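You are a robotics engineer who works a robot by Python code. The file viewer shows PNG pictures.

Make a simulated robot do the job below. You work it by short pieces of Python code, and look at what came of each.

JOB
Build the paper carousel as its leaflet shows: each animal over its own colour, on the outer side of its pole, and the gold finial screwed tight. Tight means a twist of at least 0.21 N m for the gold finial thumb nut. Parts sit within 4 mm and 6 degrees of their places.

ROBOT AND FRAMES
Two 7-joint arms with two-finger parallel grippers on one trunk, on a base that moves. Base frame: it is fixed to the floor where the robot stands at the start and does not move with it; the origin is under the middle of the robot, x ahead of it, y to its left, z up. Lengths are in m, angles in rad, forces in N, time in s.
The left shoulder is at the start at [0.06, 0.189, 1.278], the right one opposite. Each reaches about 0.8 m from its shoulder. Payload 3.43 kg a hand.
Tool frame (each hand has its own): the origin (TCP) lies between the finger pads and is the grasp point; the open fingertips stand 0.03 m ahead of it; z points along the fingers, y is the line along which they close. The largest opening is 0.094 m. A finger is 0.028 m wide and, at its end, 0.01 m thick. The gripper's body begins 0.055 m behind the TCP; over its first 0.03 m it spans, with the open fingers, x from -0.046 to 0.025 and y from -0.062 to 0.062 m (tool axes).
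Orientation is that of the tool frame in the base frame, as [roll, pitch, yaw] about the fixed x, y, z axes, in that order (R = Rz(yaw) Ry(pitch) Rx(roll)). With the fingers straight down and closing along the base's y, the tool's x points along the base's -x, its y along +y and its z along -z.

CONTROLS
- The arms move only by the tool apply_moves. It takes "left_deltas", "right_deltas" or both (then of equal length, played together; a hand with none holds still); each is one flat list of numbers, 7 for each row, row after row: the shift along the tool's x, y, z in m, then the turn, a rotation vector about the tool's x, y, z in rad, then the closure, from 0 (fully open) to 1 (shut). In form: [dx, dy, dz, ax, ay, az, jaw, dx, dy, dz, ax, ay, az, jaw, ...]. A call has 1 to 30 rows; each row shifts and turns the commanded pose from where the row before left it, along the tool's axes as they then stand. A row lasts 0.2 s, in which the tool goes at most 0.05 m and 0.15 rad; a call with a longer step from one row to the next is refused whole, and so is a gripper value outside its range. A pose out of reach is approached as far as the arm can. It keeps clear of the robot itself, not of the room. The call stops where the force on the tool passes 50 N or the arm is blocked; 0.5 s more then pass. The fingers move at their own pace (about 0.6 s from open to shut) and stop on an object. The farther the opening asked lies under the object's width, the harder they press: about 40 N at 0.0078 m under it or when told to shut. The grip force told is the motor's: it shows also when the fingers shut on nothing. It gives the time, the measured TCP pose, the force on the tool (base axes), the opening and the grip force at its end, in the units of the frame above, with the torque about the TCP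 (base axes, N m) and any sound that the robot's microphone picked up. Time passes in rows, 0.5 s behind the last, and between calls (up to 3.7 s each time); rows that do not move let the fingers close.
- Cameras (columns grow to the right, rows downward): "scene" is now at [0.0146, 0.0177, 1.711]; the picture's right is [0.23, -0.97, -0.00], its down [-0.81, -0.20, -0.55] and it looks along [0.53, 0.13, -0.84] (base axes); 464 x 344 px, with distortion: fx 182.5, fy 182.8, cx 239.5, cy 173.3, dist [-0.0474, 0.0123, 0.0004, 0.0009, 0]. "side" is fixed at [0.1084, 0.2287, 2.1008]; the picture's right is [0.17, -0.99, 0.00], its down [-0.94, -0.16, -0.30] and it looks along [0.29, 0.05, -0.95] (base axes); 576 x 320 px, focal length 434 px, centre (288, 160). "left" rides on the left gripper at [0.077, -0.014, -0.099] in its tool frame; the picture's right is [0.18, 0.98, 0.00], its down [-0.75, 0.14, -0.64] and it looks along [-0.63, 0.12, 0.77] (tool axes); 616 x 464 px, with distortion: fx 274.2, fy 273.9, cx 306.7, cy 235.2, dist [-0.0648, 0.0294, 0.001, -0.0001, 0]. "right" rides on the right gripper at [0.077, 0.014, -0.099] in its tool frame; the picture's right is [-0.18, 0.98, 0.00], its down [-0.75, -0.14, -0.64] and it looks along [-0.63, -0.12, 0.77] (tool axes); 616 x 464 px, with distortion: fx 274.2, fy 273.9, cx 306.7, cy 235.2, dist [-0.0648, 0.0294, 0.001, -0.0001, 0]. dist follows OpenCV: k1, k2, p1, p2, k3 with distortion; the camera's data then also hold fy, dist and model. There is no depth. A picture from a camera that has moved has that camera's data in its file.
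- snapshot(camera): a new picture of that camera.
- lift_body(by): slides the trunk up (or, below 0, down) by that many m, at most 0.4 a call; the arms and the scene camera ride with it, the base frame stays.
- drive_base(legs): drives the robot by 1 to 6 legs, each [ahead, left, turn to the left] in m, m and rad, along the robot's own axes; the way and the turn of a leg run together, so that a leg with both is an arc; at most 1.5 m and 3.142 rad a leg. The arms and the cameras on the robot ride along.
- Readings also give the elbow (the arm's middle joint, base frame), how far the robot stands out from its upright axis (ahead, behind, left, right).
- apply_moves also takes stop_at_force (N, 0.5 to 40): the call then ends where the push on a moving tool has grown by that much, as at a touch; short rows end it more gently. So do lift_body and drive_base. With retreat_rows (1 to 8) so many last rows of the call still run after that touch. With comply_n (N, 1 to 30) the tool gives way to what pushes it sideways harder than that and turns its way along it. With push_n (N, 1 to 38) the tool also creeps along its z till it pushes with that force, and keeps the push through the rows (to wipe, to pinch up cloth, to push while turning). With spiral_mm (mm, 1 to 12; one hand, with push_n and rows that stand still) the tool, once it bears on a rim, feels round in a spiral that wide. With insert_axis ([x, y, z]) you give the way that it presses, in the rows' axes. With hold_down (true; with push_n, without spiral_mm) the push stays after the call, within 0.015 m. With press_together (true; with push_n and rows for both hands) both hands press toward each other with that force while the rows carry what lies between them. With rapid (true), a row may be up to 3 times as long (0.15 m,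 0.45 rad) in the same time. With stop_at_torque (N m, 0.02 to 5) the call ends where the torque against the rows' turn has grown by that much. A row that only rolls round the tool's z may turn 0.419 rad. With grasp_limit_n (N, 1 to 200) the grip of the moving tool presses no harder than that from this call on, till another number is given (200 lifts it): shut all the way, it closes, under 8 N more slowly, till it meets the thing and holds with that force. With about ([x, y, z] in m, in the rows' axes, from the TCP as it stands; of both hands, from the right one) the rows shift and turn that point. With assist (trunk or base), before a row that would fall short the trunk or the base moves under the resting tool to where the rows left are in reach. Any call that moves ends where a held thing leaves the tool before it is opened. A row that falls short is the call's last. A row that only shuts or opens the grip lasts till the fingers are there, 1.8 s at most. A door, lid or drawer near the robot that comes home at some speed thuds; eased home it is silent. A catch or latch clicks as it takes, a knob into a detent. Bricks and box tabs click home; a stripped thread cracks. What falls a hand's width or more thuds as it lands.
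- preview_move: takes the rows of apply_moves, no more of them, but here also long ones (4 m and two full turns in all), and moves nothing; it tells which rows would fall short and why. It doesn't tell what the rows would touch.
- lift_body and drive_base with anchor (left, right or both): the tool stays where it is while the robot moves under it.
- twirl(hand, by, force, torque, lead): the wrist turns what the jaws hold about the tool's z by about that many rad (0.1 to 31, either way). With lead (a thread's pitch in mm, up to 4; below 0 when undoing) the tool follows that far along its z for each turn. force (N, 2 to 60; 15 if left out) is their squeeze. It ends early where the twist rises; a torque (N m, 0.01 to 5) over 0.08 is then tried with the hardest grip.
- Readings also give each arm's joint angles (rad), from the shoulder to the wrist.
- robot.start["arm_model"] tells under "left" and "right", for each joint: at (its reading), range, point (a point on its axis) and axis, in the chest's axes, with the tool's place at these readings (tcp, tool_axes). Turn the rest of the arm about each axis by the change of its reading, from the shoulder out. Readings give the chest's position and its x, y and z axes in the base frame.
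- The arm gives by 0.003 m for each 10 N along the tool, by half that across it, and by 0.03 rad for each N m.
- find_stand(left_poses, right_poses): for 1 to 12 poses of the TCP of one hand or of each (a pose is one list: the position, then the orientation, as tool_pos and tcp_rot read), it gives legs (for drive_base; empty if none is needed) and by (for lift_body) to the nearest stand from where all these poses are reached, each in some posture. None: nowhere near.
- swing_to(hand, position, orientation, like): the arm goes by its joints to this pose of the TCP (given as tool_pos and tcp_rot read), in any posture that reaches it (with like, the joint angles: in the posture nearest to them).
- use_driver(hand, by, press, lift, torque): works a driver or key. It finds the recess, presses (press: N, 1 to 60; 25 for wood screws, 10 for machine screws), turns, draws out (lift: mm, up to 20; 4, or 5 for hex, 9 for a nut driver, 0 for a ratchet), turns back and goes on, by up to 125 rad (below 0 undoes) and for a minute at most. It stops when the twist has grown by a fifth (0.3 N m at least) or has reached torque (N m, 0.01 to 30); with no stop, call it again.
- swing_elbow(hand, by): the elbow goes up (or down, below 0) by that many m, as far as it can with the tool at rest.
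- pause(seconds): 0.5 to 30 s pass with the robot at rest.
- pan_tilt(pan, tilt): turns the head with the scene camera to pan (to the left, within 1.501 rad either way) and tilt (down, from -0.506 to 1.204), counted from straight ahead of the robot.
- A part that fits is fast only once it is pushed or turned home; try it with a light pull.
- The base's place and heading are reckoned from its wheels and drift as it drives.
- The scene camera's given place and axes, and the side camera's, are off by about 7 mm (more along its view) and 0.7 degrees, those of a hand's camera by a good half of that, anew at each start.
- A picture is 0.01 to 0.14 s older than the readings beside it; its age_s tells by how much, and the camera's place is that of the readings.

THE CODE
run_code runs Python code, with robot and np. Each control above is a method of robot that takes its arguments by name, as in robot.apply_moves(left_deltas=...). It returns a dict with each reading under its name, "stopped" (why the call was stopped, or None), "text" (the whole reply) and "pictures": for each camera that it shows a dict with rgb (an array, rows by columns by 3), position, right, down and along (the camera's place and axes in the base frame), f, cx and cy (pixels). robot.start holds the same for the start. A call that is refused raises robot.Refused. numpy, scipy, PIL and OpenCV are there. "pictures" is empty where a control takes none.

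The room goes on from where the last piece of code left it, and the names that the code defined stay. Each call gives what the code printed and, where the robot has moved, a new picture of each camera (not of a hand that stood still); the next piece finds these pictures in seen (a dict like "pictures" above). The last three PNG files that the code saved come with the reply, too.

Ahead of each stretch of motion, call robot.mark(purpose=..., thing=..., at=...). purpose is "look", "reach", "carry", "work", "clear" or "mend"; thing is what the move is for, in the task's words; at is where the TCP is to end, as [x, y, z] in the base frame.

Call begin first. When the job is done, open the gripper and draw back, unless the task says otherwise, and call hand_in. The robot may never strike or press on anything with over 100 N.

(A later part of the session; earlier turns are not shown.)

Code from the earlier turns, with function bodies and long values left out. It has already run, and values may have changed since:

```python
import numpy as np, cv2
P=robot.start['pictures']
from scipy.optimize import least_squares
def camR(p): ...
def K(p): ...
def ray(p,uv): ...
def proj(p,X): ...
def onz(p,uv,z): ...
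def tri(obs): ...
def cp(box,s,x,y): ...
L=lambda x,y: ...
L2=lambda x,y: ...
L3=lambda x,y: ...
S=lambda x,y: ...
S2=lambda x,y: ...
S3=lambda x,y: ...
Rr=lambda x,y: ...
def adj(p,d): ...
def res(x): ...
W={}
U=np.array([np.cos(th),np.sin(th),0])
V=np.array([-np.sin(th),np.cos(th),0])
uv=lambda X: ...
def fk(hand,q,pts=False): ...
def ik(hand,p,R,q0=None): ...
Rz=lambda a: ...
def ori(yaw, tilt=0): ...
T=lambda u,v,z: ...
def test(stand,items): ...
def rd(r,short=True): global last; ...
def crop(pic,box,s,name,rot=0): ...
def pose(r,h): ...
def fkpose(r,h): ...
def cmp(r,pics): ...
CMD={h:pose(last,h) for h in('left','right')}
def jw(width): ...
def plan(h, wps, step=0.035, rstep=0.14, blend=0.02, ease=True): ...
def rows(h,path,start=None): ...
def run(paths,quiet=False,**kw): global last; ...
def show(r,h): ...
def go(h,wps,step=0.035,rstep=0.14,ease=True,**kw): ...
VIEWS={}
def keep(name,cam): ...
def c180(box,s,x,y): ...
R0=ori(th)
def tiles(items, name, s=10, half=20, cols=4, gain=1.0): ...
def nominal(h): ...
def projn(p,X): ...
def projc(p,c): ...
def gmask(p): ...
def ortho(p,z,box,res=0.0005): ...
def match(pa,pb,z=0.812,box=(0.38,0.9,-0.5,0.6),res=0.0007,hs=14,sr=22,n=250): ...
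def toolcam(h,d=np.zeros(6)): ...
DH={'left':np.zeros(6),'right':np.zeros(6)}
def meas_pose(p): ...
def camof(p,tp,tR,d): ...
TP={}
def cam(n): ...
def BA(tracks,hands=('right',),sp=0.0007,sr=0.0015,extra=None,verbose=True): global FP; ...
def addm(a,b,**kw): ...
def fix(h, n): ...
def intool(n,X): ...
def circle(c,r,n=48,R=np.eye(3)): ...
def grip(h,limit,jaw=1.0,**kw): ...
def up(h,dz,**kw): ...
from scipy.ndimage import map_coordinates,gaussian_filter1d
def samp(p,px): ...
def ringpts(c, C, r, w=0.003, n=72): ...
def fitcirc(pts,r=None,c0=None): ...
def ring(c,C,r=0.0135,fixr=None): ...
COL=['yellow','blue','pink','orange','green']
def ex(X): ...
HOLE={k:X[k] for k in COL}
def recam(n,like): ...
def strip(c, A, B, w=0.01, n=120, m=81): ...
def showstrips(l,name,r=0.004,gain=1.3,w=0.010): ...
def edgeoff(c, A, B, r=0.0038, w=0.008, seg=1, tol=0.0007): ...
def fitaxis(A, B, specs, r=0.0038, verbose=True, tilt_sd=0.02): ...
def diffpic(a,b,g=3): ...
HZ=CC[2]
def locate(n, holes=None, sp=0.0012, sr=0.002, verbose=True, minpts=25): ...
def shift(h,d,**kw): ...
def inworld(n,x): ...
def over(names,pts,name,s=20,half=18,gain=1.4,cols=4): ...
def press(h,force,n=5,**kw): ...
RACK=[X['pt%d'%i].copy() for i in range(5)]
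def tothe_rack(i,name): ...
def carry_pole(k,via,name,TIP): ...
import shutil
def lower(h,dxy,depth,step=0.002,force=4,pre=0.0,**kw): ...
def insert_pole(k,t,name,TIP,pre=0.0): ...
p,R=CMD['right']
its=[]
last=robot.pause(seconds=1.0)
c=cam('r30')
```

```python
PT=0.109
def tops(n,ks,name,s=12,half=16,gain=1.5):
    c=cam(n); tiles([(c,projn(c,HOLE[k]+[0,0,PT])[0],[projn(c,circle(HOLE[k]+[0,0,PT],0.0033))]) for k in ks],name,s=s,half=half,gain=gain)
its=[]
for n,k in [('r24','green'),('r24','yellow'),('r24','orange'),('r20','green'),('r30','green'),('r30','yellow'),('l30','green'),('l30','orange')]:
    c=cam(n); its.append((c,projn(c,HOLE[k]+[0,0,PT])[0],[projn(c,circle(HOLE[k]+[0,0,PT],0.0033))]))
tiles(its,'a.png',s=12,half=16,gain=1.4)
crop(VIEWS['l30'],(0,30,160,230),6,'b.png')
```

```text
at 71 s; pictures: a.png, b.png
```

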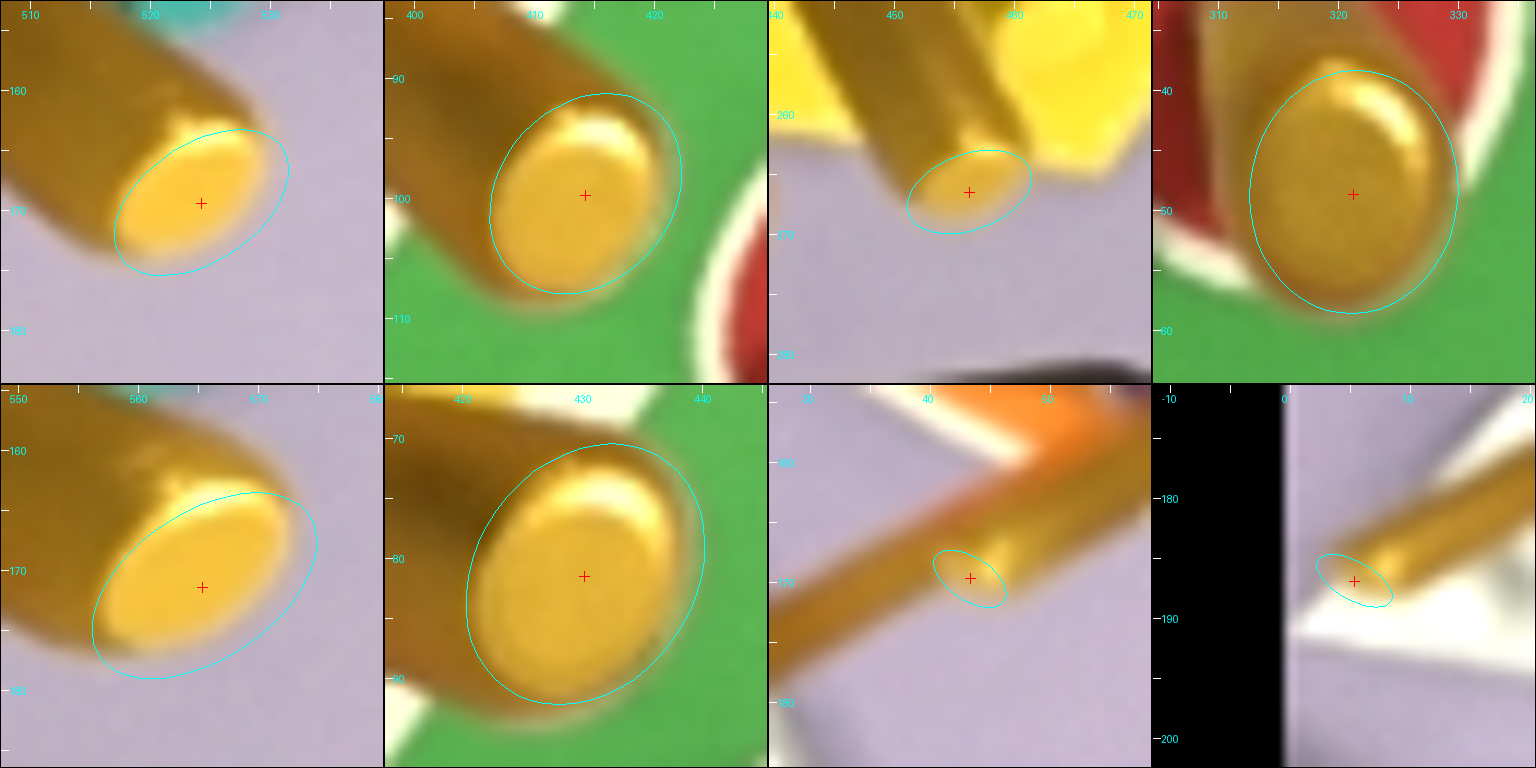

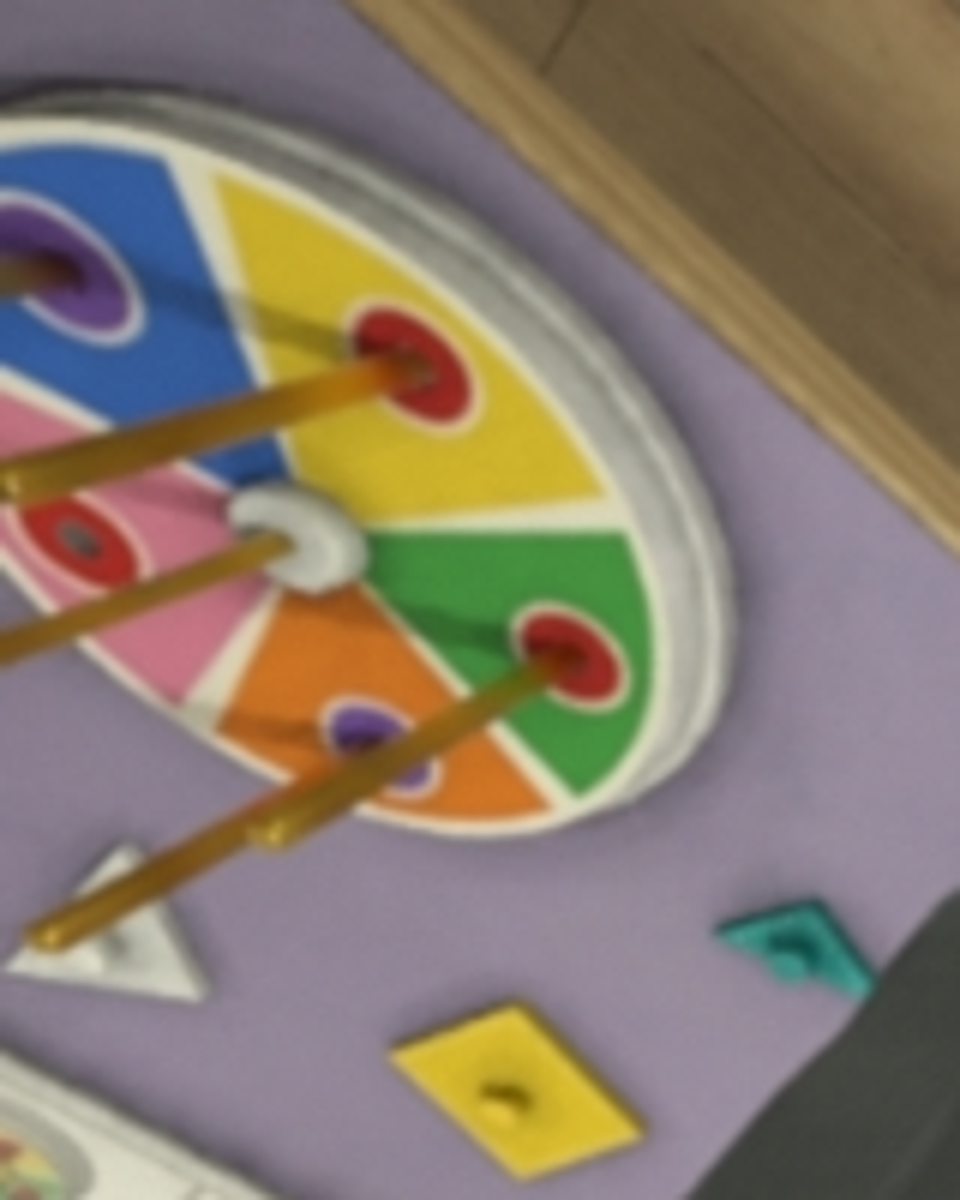

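```python
CMD['right']=(TP['r30'][0].copy(),CMD['right'][1])
tothe_rack(4,'r31'); shutil.copy('a.png','b.png')
x=intool('r31',RACK[4]); assert abs(x[1])<0.003 and abs(x[0])<0.005
TIP=np.array([-0.0003,0.0,0.1295])
t=carry_pole('pink',[(0.68,0.19),(0.60,0.235)],'r32',TIP)
```

```text
right uvz [0.7512 0.1867 0.9413] err [ 1.9 -1.5  4.4] fkerr [ 0.3 -1.8  3.6] rerr [-0.    -0.001 -0.002] F [0.5, 0.2, 0.8] T [0.03, 0.0, -0.02] w 0.0234 g 0.2 chest [0.187, 0.0555, 1.2767]
["right joints allow a turn about the tool's z of: [2.269, -3.491]"]
top in tool [0.0009 0.0013 0.0089]
width 0.0068
right uvz [0.5491 0.2481 0.9635] err [-0.2  1.8 -0.6] fkerr [-1.4  0.7 -0.7] rerr [-0.    -0.003  0.   ] F [0.3, 0.7, 0.2] T [0.05, 0.04, 0.02] w 0.0068 g 29.9 chest [0.1866, 0.0559, 1.2767]
["right joints allow a turn about the tool's z of: [1.92, -4.014]"]
r32 corr [-0.6 -0.3 -0.2  0.1  0.  -0.2] n 203 med 0.11
lr32 corr [ 0.5  0.  -0.6 -2.2  1.6  1.9] n 228 med 0.16
tip-hole [-1.0023  1.4014  6.1925]
at 78 s; pictures: scene, right, side, b.png, a.png
```

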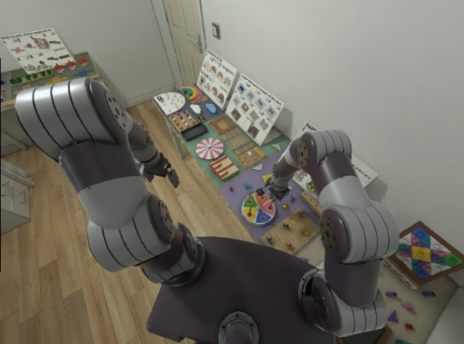

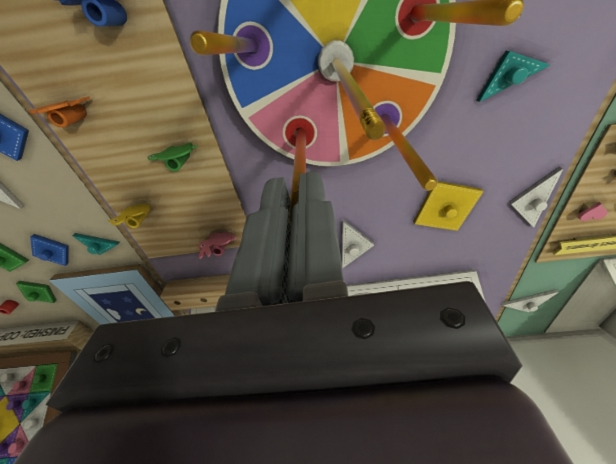

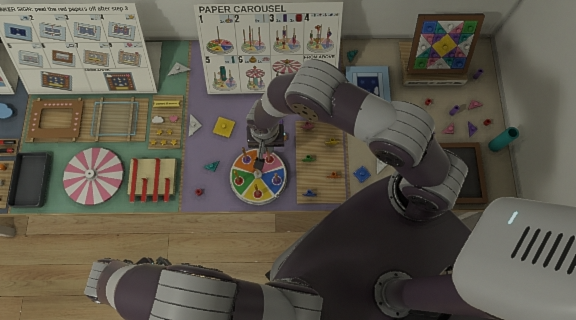

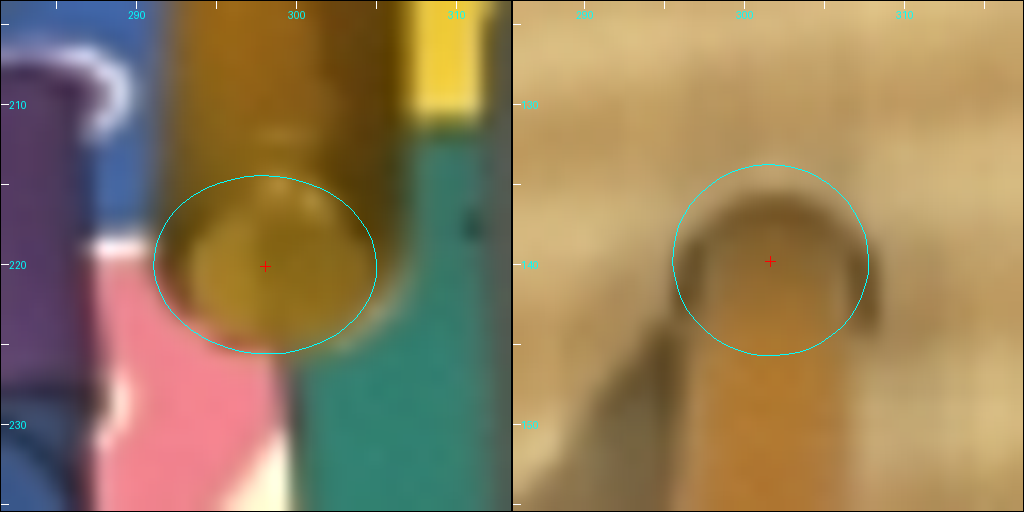

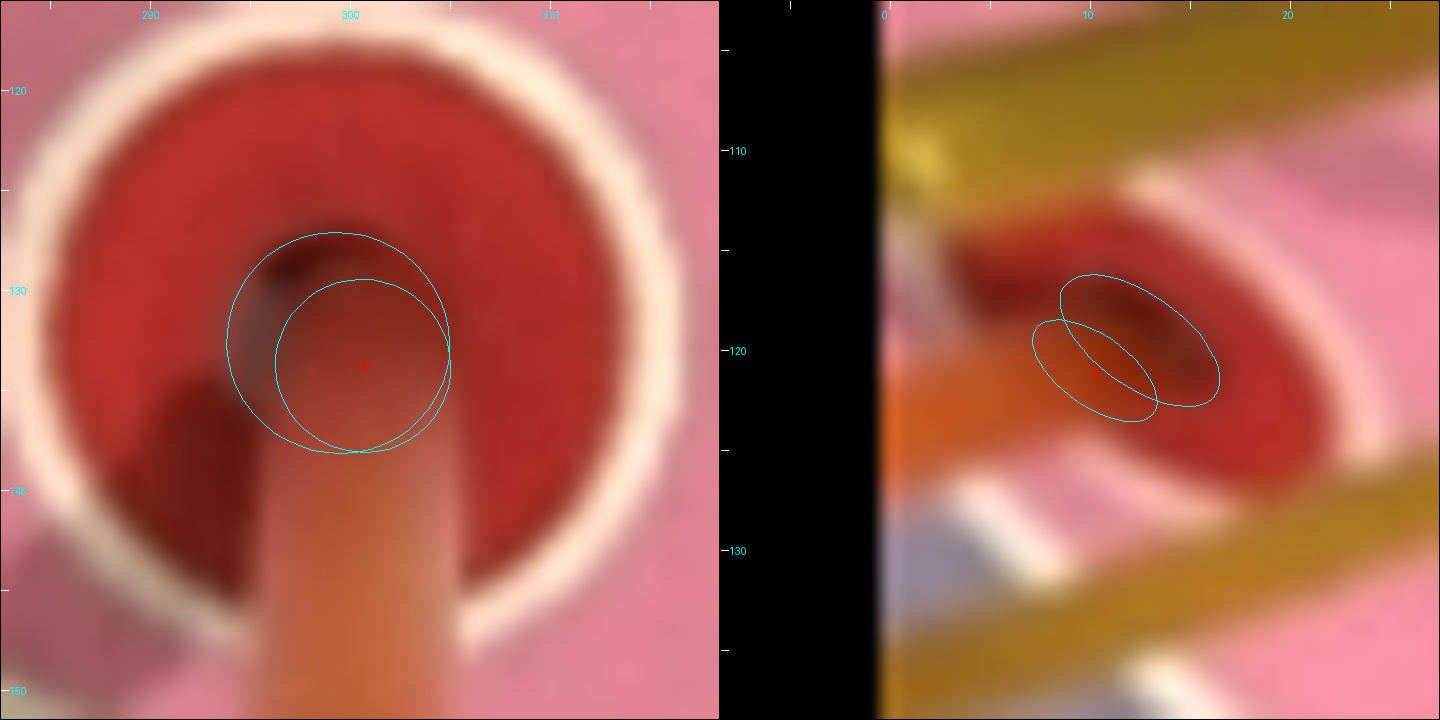

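```python
tc=toolcam('right',DH['right']); TIP=onz(tc,(300.6,132.4),0.1328); print(TIP)
t=inworld('r32',TIP); print(uv(t-HOLE['pink'])*1e3)
def insert_pole2(k,t,name,TIP,pre=0.0):
    robot.mark(purpose='carry',thing='pole',at=(CMD['right'][0]+[0,0,HZ-0.015-t[2]]).tolist())
    lower('right',(HOLE[k]-t)[:2],t[2]-HZ+0.016+0.003,step=0.002,force=2.5,quiet=True,pre=pre); show(last,'right'); print(last['stopped'])
    keep(name,'right');locate(name); e=uv(inworld(name,TIP)-HOLE[k])*1e3; print('tip-hole',e)
    CMD['right']=(TP[name][0].copy(),R0)
    c=cam(name); tiles([(c,projn(c,HOLE[k])[0],[projn(c,circle(HOLE[k],0.0047))]),(c,projn(c,HOLE[k])[0])],'b.png',s=26,half=12,gain=1.8)
insert_pole2('pink',t,'r33',TIP,pre=1e-6)
```

```text
[-0.0002 -0.0001  0.1328]
[-1.0556  1.298   2.8925]
right uvz [0.5501 0.2448 0.9464] err [0. 0. 0.] fkerr [-1.8 -0.3  0.6] rerr [0. 0. 0.] F [-0.6, -0.1, 0.2] T [0.04, 0.07, 0.01] w 0.0068 g 29.0 chest [0.186, 0.0556, 1.2788]
stopped in row 12 (right hand): the force on the tool changed by as much as was asked; the commanded pose now lies on the row's line, as far along as the tool got
r33 corr [-0.3  0.4 -0.7  0.7  0.4  0. ] n 203 med 0.1
tip-hole [  0.1083  -0.9372 -15.1325]
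at 81 s; pictures: scene, right, side, b.png
```

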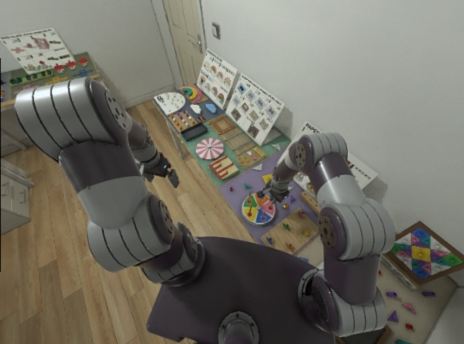

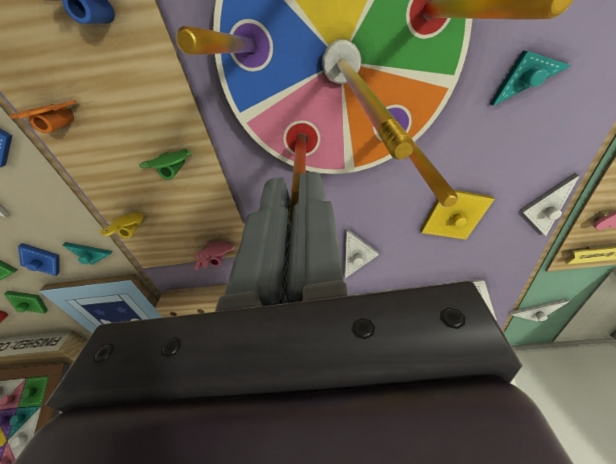

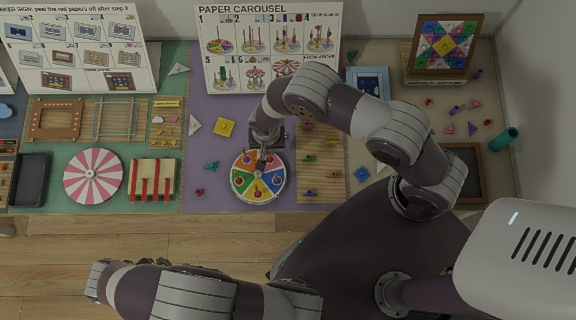

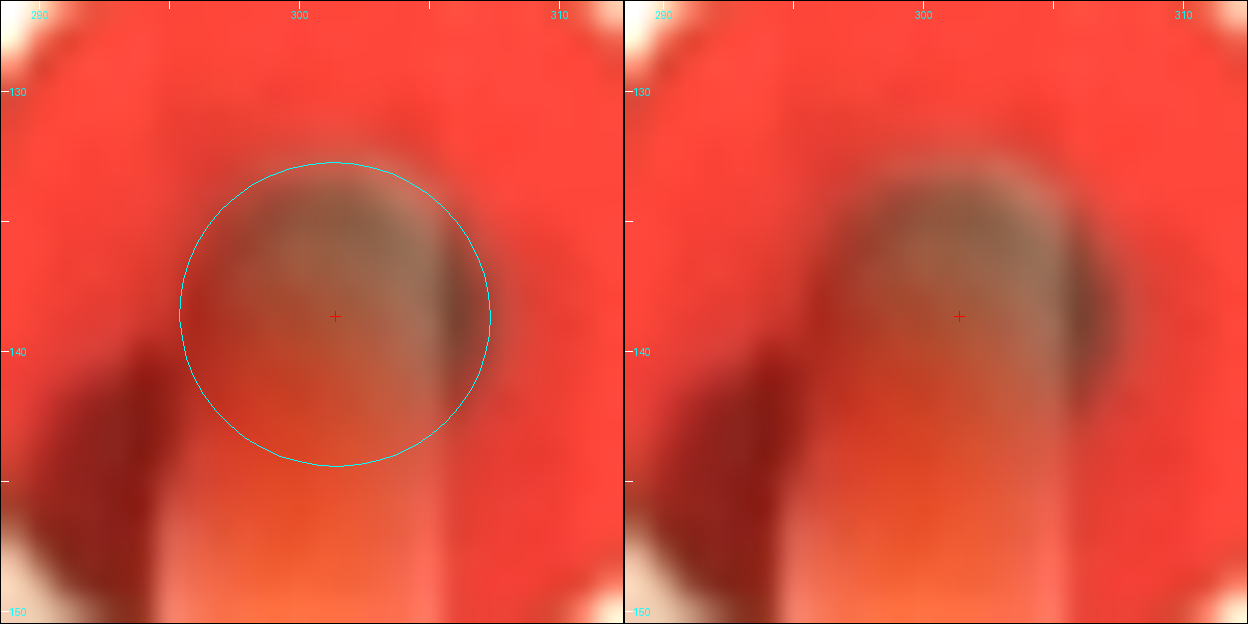

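```python
p,R=CMD['right']
robot.mark(purpose='clear',thing='pole',at=(p+[0,0,0.07]).tolist())
r=run({'right':[(p+0.0006*V,R,1.0)]*2+[(p+0.0006*V,R,jw(0.024))]},grasp_limit_n=25)
keep('r34','right');locate('r34')
tops('r34',['pink','blue','orange'],'a.png',half=24,s=10)
```

```text
right uvz [0.5505 0.2466 0.9436] err [ 1.4  0.9 -1.7] fkerr [-0.1 -1.2  1.2] rerr [-0.    -0.001  0.   ] F [0.5, 0.4, -0.6] T [-0.04, -0.01, 0.0] w 0.0235 g 0.0 chest [0.1861, 0.0555, 1.2788]
["right joints allow a turn about the tool's z of: [1.92, -4.014]"]
r34 corr [-0.7 -0.5  0.   0.4  0.6  0.2] n 200 med 0.09
at 82 s; pictures: scene, right, side, a.png
```

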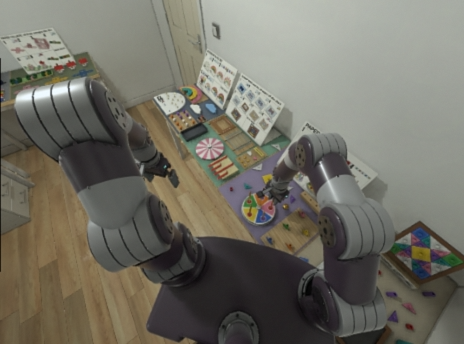

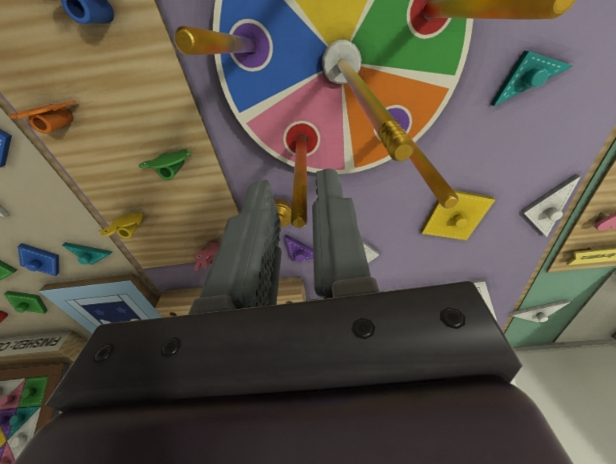

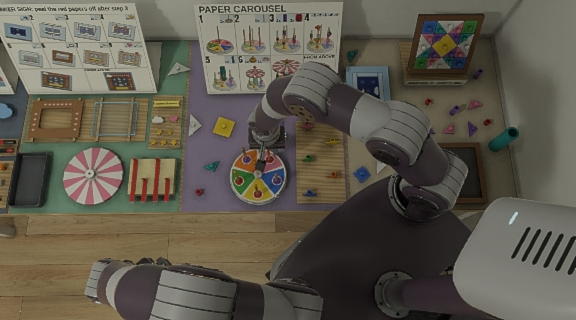

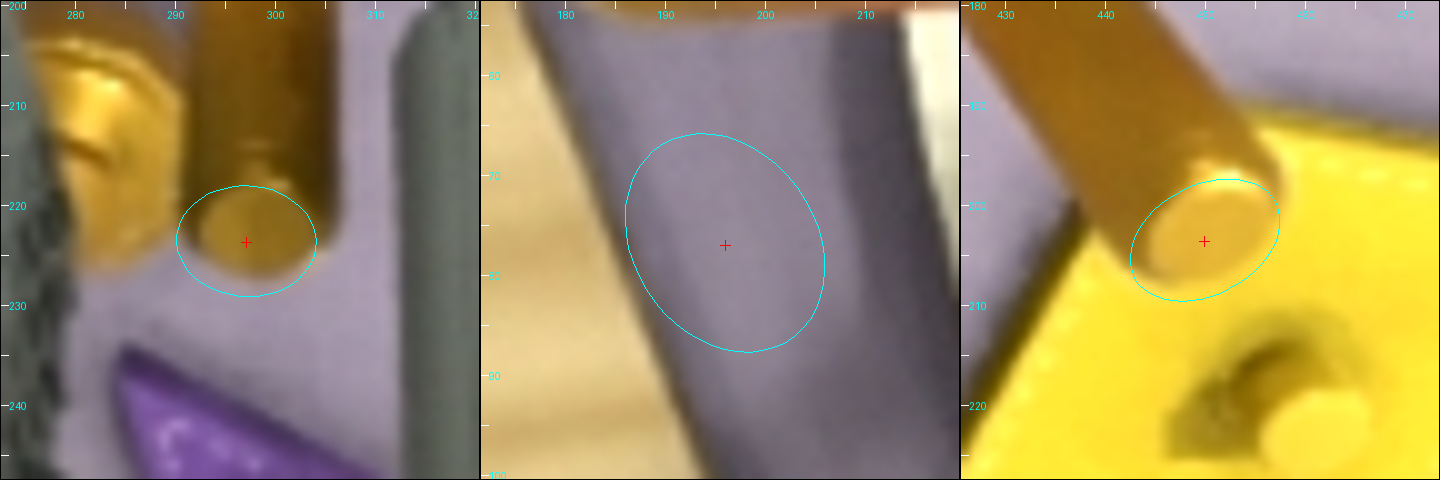

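```python
tc=toolcam('right',DH['right'])
for px in [(95,326),(473,283)]: print('rail bottom',onz(tc,px,-0.055))
def onx(p,uv_,x):
    o,v=ray(p,uv_); return o+v*(x-o[0])/v[0]
for px in [(95,326),(473,283),(48,405),(522,372),(62,412),(510,382),(15,463),(578,463)]: print(px,onx(tc,px,0.021),onx(tc,px,0.025))
# start frame -> present frame
A_=np.array([W['h_'+k] for k in COL]+[W['bluefr'],W['bluefr2'],W['pole5']]); 
bf=tri([(cam('r1'),(141,-1)),(cam('r2'),(107,87.5))])
B_=np.array([HOLE[k] for k in COL]+[onz(cam('r2'),(107,87),0.8166),onz(cam('r2'),(255,55.5),0.8166),RACK[0]])
za=A_[:,0]+1j*A_[:,1]; zb=B_[:,0]+1j*B_[:,1]; rot=np.sum((zb-zb.mean())*np.conj(za-za.mean())); rot/=abs(rot)
def s2n(X):
    z=(X[0]+1j*X[1]-za.mean())*rot+zb.mean(); return np.array([z.real,z.imag,X[2]-0.003])
print('rot',np.angle(rot),np.round([s2n(a)-b for a,b in zip(A_,B_)],4))
for k in['red0','red1','red2','pur1','pur2','col','canopy','finial']: print(k,uv(s2n(W[k])))
print('red1',*[uv(x) if i==0 else x for i,x in enumerate(tri([(cam('r2'),(31,161)),(cam('r4'),(29.5,165)),(cam('r26o'),(39,342))]))])
crop(P['side'],(490,160,576,250),10,'a.png'); crop(VIEWS['s1'],(315,20,400,100),10,'b.png'); crop(VIEWS['r4'],(0,100,200,460),3,'c.png')
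```

```text
rail bottom [ 0.0224 -0.05   -0.055 ]
rail bottom [ 0.0223  0.0486 -0.055 ]
(95, 326) [ 0.021  -0.0519 -0.054 ] [ 0.025  -0.0467 -0.0569]
(473, 283) [ 0.021   0.0492 -0.054 ] [ 0.025   0.0471 -0.057 ]
(48, 405) [ 0.021  -0.0501 -0.0739] [ 0.025  -0.045  -0.0755]
(522, 372) [ 0.021   0.0487 -0.0745] [ 0.025   0.0466 -0.076 ]
(62, 412) [ 0.021  -0.0451 -0.0756] [ 0.025  -0.0404 -0.077 ]
(510, 382) [ 0.021   0.0459 -0.076 ] [ 0.025   0.044  -0.0774]
(15, 463) [ 0.021  -0.0482 -0.0835] [ 0.025  -0.0433 -0.0843]
(578, 463) [ 0.021   0.0487 -0.0867] [ 0.025   0.0466 -0.0873]
rot -0.022557816719532157 [[-0.0006  0.0004  0.004 ]
 [ 0.0004  0.0012  0.0028]
 [ 0.0009  0.0006  0.0014]
 [-0.0003  0.      0.0052]
 [-0.0016 -0.0009  0.0069]
 [-0.0005 -0.0033 -0.0013]
 [-0.0001  0.0007 -0.0059]
 [ 0.0018  0.0013 -0.0045]]
red0 [0.4601 0.464  0.8131]
red1 [ 0.7359 -0.2703  0.8147]
red2 [ 0.6573 -0.4487  0.8184]
pur1 [ 0.6986 -0.3453  0.8405]
pur2 [ 0.8239 -0.4404  0.8422]
col [ 0.5809 -0.4618  0.9197]
canopy [0.5224 0.7883 0.8344]
finial [0.6241 0.2076 0.818 ]
red1 [ 0.7351 -0.2767  0.8127] [[0.2, 0.0], [1.0, 0.1], [-0.7, 0.2]]
at 82 s; pictures: a.png, b.png, c.png
```

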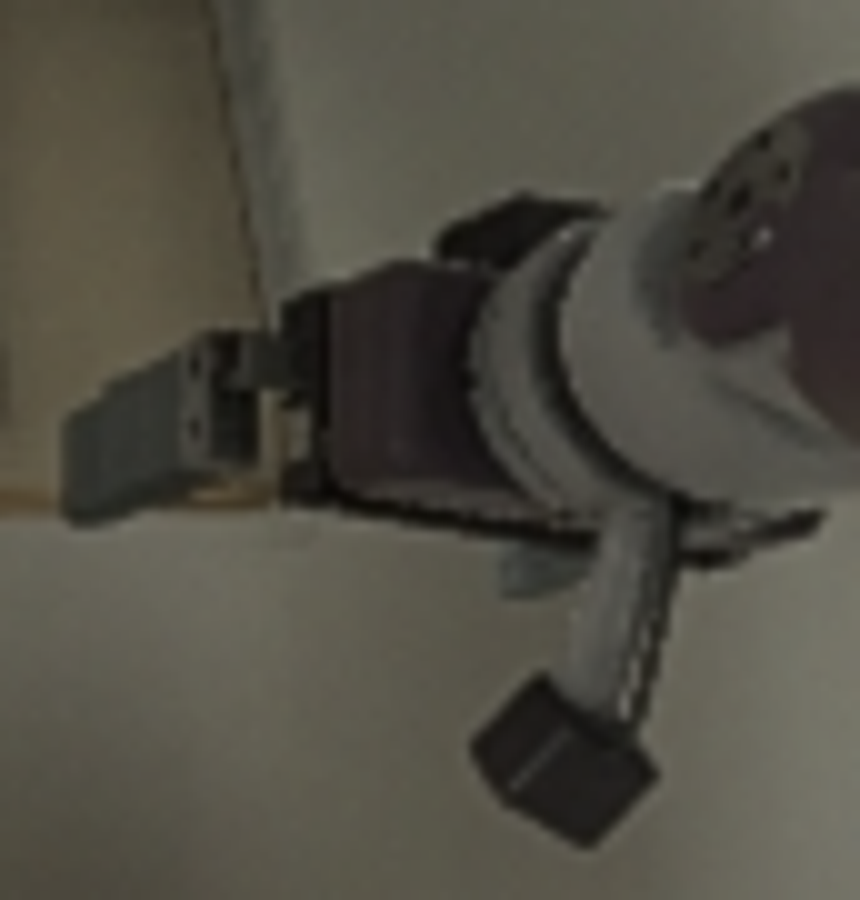

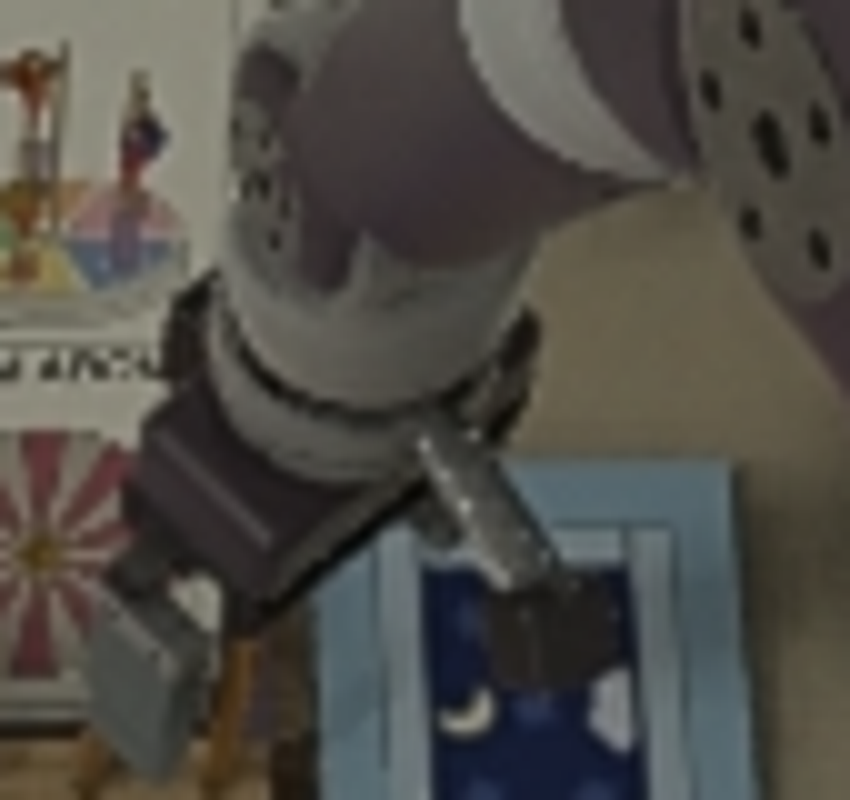

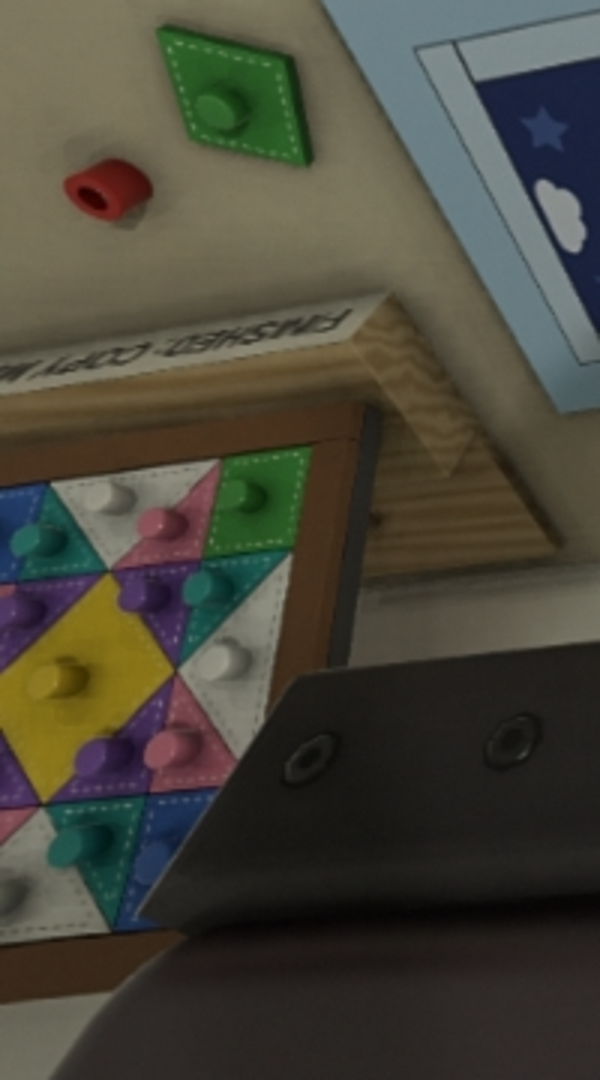

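```python
CMD['right']=(TP['r34'][0].copy(),R0)
g=T(0.735,-0.275,0.836)
robot.mark(purpose='reach',thing='red spacer',at=g.tolist())
p=CMD['right'][0]
r=go('right',[(np.r_[p[:2],0.985],R0,jw(0.024)),(np.r_[p[:2],1.0]-0.03*V+0.01*U,R0,jw(0.03)),(T(0.70,-0.15,0.97),),(g+[0,0,0.085],),(g+[0,0,0.045],)],step=0.04)
keep('r35','right'); crop(VIEWS['r35'],(0,40,400,330),4,'a.png')
```

```text
right uvz [ 0.736  -0.2741  0.8808] err [ 0.8  1.1 -0.2] fkerr [ 0.3 -0.   1. ] rerr [ 0.004 -0.006  0.001] F [-0.3, -0.1, 0.2] T [-0.04, 0.01, 0.01] w 0.0295 g 0.0 chest [0.187, 0.0539, 1.2781]
["right joints allow a turn about the tool's z of: [3.316, -2.443]"]
at 87 s; pictures: scene, right, side, a.png
```

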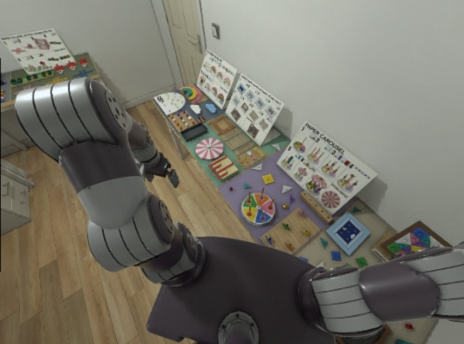

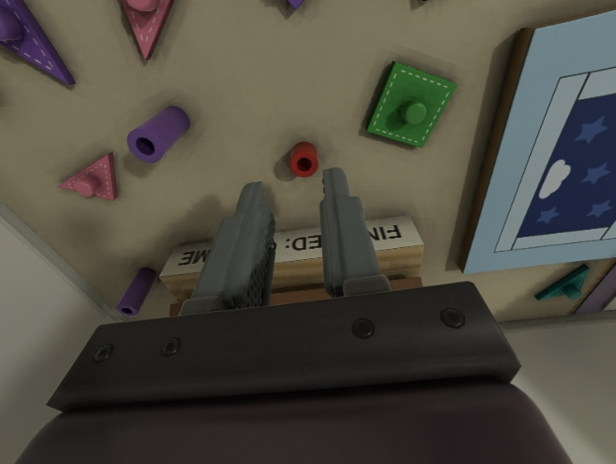

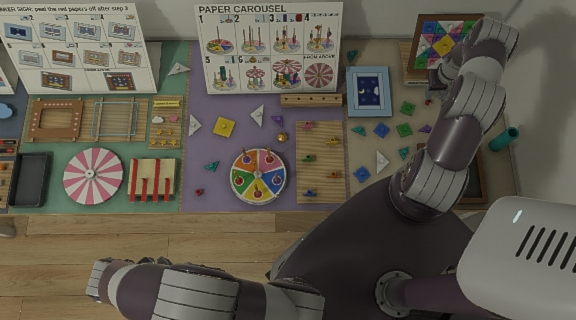

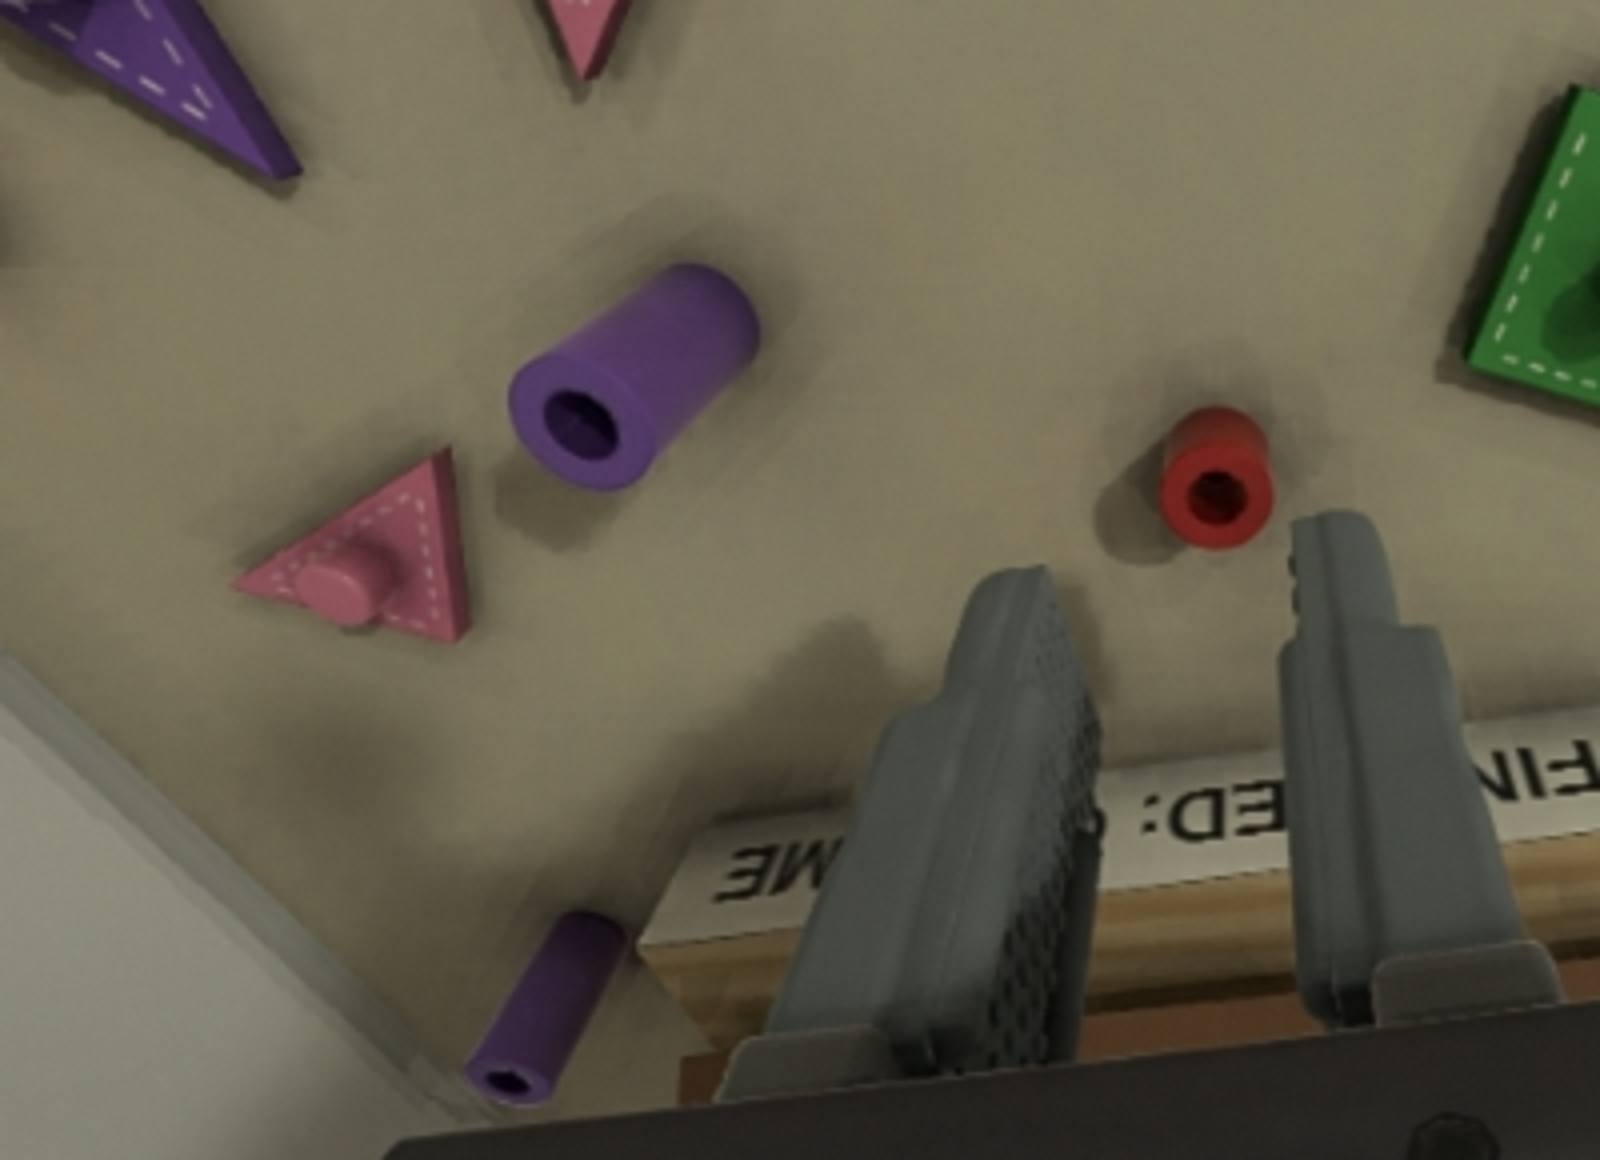

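```python
def edgefit(model,x0,prior=None,rng=(4,2.5,2),verbose=False,scale=0.001):
    # model(x) -> list of (cam, 3D polyline); fits x so that the curves lie on colour edges
    x=np.array(x0,float)
    for w in rng:
        cur=model(x); obs_=[]
        for c,Xs in cur:
            px=projn(c,Xs); tg=np.gradient(px,axis=0); nr=np.c_[-tg[:,1],tg[:,0]]; nr/=np.linalg.norm(nr,axis=1,keepdims=True)+1e-9
            o=np.arange(-w-1,w+1.01,0.2); I=samp(c,px[:,None,:]+o[None,:,None]*nr[:,None,:])
            g=np.linalg.norm(gaussian_filter1d(I,2.5,axis=1,order=1,mode='nearest'),axis=2)*(abs(o)<=w)
            j=(g*np.exp(-0.5*(o/(1.2*w))**2)).argmax(1); jj=np.clip(j,1,len(o)-2); a,b,d=[g[np.arange(len(j)),jj+k] for k in(-1,0,1)]
            sub=np.clip(0.5*(a-d)/(a-2*b+d-1e-9),-1,1); ok=(b>0.8)&(abs(o[jj])<w-0.1)&(px[:,0]>3)&(px[:,0]<612)&(px[:,1]>3)&(px[:,1]<460)
            obs_.append((px+(o[jj]+0.2*sub)[:,None]*nr,nr,ok*np.minimum(1,b/3)))
        def f(x):
            r=[]
            for (c,Xs),(q,nr,wt) in zip(model(x),obs_):
                a=((projn(c,Xs)-q)*nr).sum(1)/0.35; r.append(wt*np.sign(a)*np.sqrt(np.log1p(a*a)))
            if prior: r.append(np.array(prior(x)))
            return np.concatenate(r)
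        s=least_squares(f,x,x_scale=scale); x=s.x
    return x
def arc(c,r,a0,a1,n=24,R=np.eye(3)):
    a=np.linspace(a0,a1,n); return np.array(c)+r*np.c_[np.cos(a),np.sin(a),0*a]@R.T
def tubecurves(c,top,h,Ro,Ri,R=np.eye(3),parts='tbos'):
    d=R.T@(c['position']-top); a=np.arctan2(d[1],d[0]); bot=top-h*R[:,2]; out=[]
    if 't' in parts: out.append((c,arc(top,Ri,a,a+2*np.pi,32,R)))
    if 'o' in parts: out.append((c,arc(top,Ro,a+1.6,a+2*np.pi-1.6,24,R)))
    if 'b' in parts: out.append((c,arc(bot,Ro,a-1.3,a+1.3,20,R)))
    if 's' in parts:
        b=np.arccos(min(1,Ro/np.hypot(d[0],d[1])))
        for s in(1,-1): out.append((c,np.linspace(bot,top,10)+Ro*(R@[np.cos(a+s*b),np.sin(a+s*b),0])))
    return out
def draw(curves,name,s=12,half=25,gain=1.6,cols=3):
    by={}
    for c,Xs in curves: by.setdefault(id(c),(c,[]))[1].append(projn(c,Xs))
    tiles([(c,np.vstack(l).mean(0),l) for c,l in by.values()],name,s=s,half=half,gain=gain,cols=cols)
cs=[cam('r35'),cam('r2'),cam('r4')]
X0,e=tri([(cs[0],(303.8,163.8)),(cs[1],(31,161)),(cs[2],(29.5,165))]); print(uv(X0),e)
mod=lambda x:sum([tubecurves(c,x[:3],x[3],x[4],x[5]) for c in cs],[])
x=edgefit(mod,np.r_[X0,0.015,0.009,0.0047]); print(uv(x[:3]),x[3:]); draw(mod(x),'a.png',s=10)
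RED=x.copy()
c=cs[0]
for nm,px in[('pur1',(145,146)),('pur2',(126.5,310))]:
    mod=lambda x:tubecurves(c,x[:3],x[3],RED[4],RED[5])
    x=edgefit(mod,np.r_[onz(c,px,0.84),0.04],prior=lambda x:[(x[2]-x[3]-(RED[2]-RED[3]))/0.0002]); print(nm,uv(x[:3]),x[3:]); W[nm+'n']=x
    draw(mod(x),nm+'.png',s=8,half=40)
```

```text
[ 0.7331 -0.2704  0.8182] [[-0.0, 1.5], [-0.5, -0.5], [0.3, -0.3]]
[ 0.7343 -0.2708  0.818 ] [0.0161 0.0086 0.0044]
pur1 [ 0.6948 -0.3443  0.844 ] [0.042]
pur2 [ 0.821  -0.441   0.8436] [0.0418]
at 87 s; pictures: a.png, pur1.png, pur2.png
```

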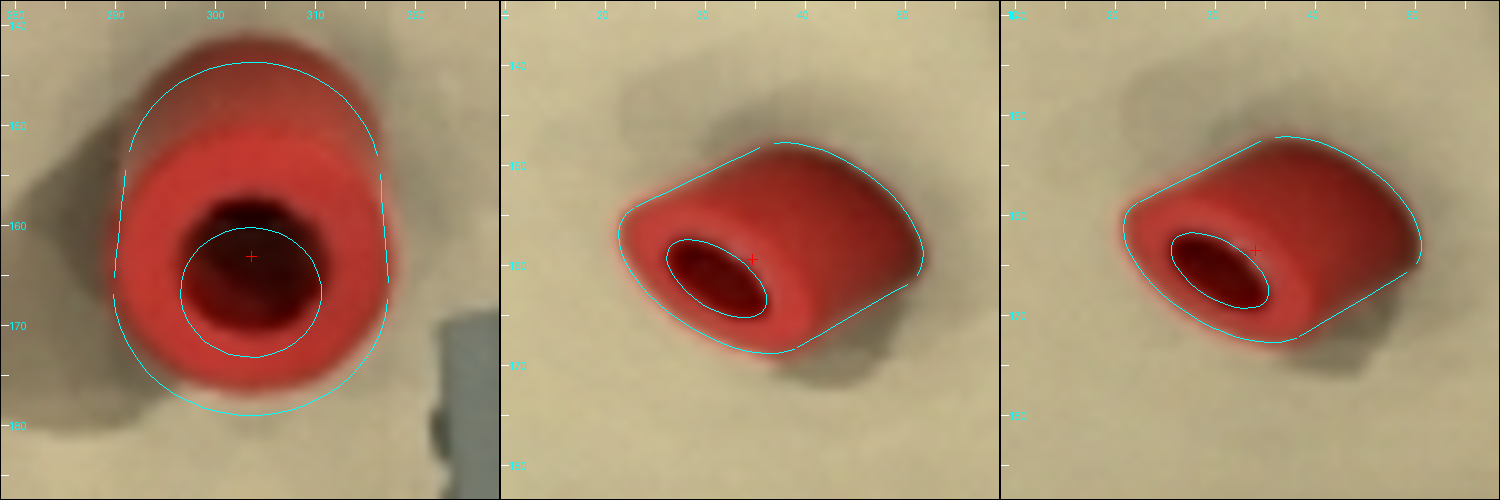

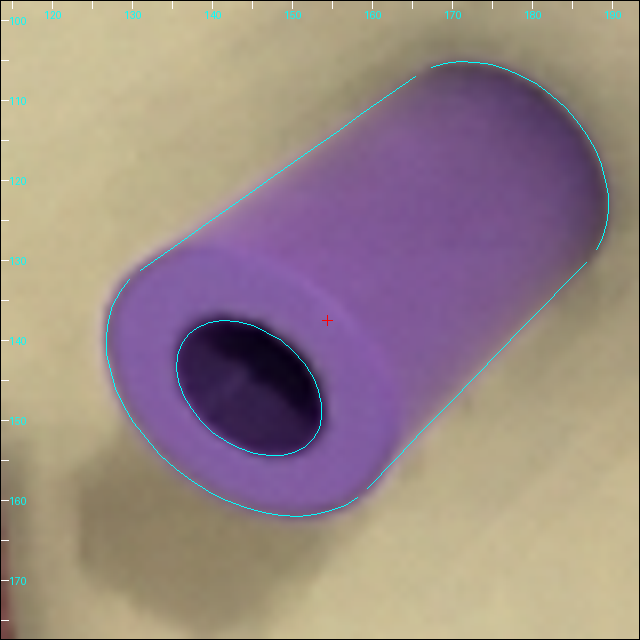

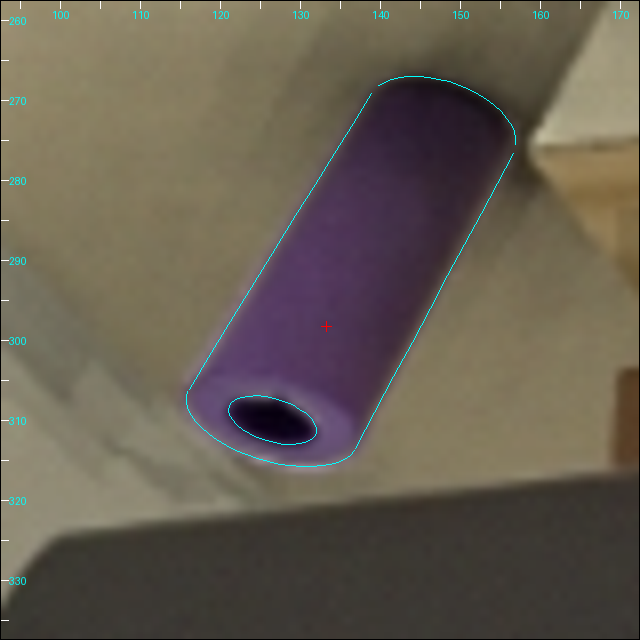

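```python
TZ=0.801
c=cam('r35'); mod=lambda x:tubecurves(c,np.r_[x[:2],TZ+0.016],0.016,x[2],x[3])
x=edgefit(mod,np.r_[onz(c,(303.8,163.8),TZ+0.016)[:2],0.0088,0.0046]); print(uv(np.r_[x[:2],0]),x[2:])
RO,RI=0.0089,0.0046
def sync(h,n,R=None): CMD[h]=((TP.get(n) or meas_pose(VIEWS[n]))[0].copy(),CMD[h][1] if R is None else R)
sync('right','r35')
g=np.r_[x[:2],TZ+0.036]
r=go('right',[(g+[0,0,0.018],),(g,)],step=0.02)
keep('r36','right'); c=cam('r36')
x2=edgefit(mod,np.r_[x[:2],RO,RI]); print(uv(np.r_[x2[:2],0]),x2[2:],intool('r36',np.r_[x2[:2],TZ+0.016])); draw(mod(x2),'a.png',s=10,half=35)
```

```text
[ 0.733  -0.2705  0.    ] [0.0088 0.0046]
right uvz [ 0.7347 -0.2708  0.8381] err [ 1.7 -0.   1.1] fkerr [ 1.4 -1.4  2.1] rerr [ 0.003 -0.004  0.001] F [-0.6, 0.9, 0.8] T [-0.01, 0.01, 0.02] w 0.0295 g 0.0 chest [0.187, 0.0539, 1.2781]
["right joints allow a turn about the tool's z of: [3.316, -2.443]"]
[ 0.7334 -0.2705  0.    ] [0.0088 0.0046] [ 0.0014 -0.      0.0207]
at 88 s; pictures: scene, right, side, a.png
```

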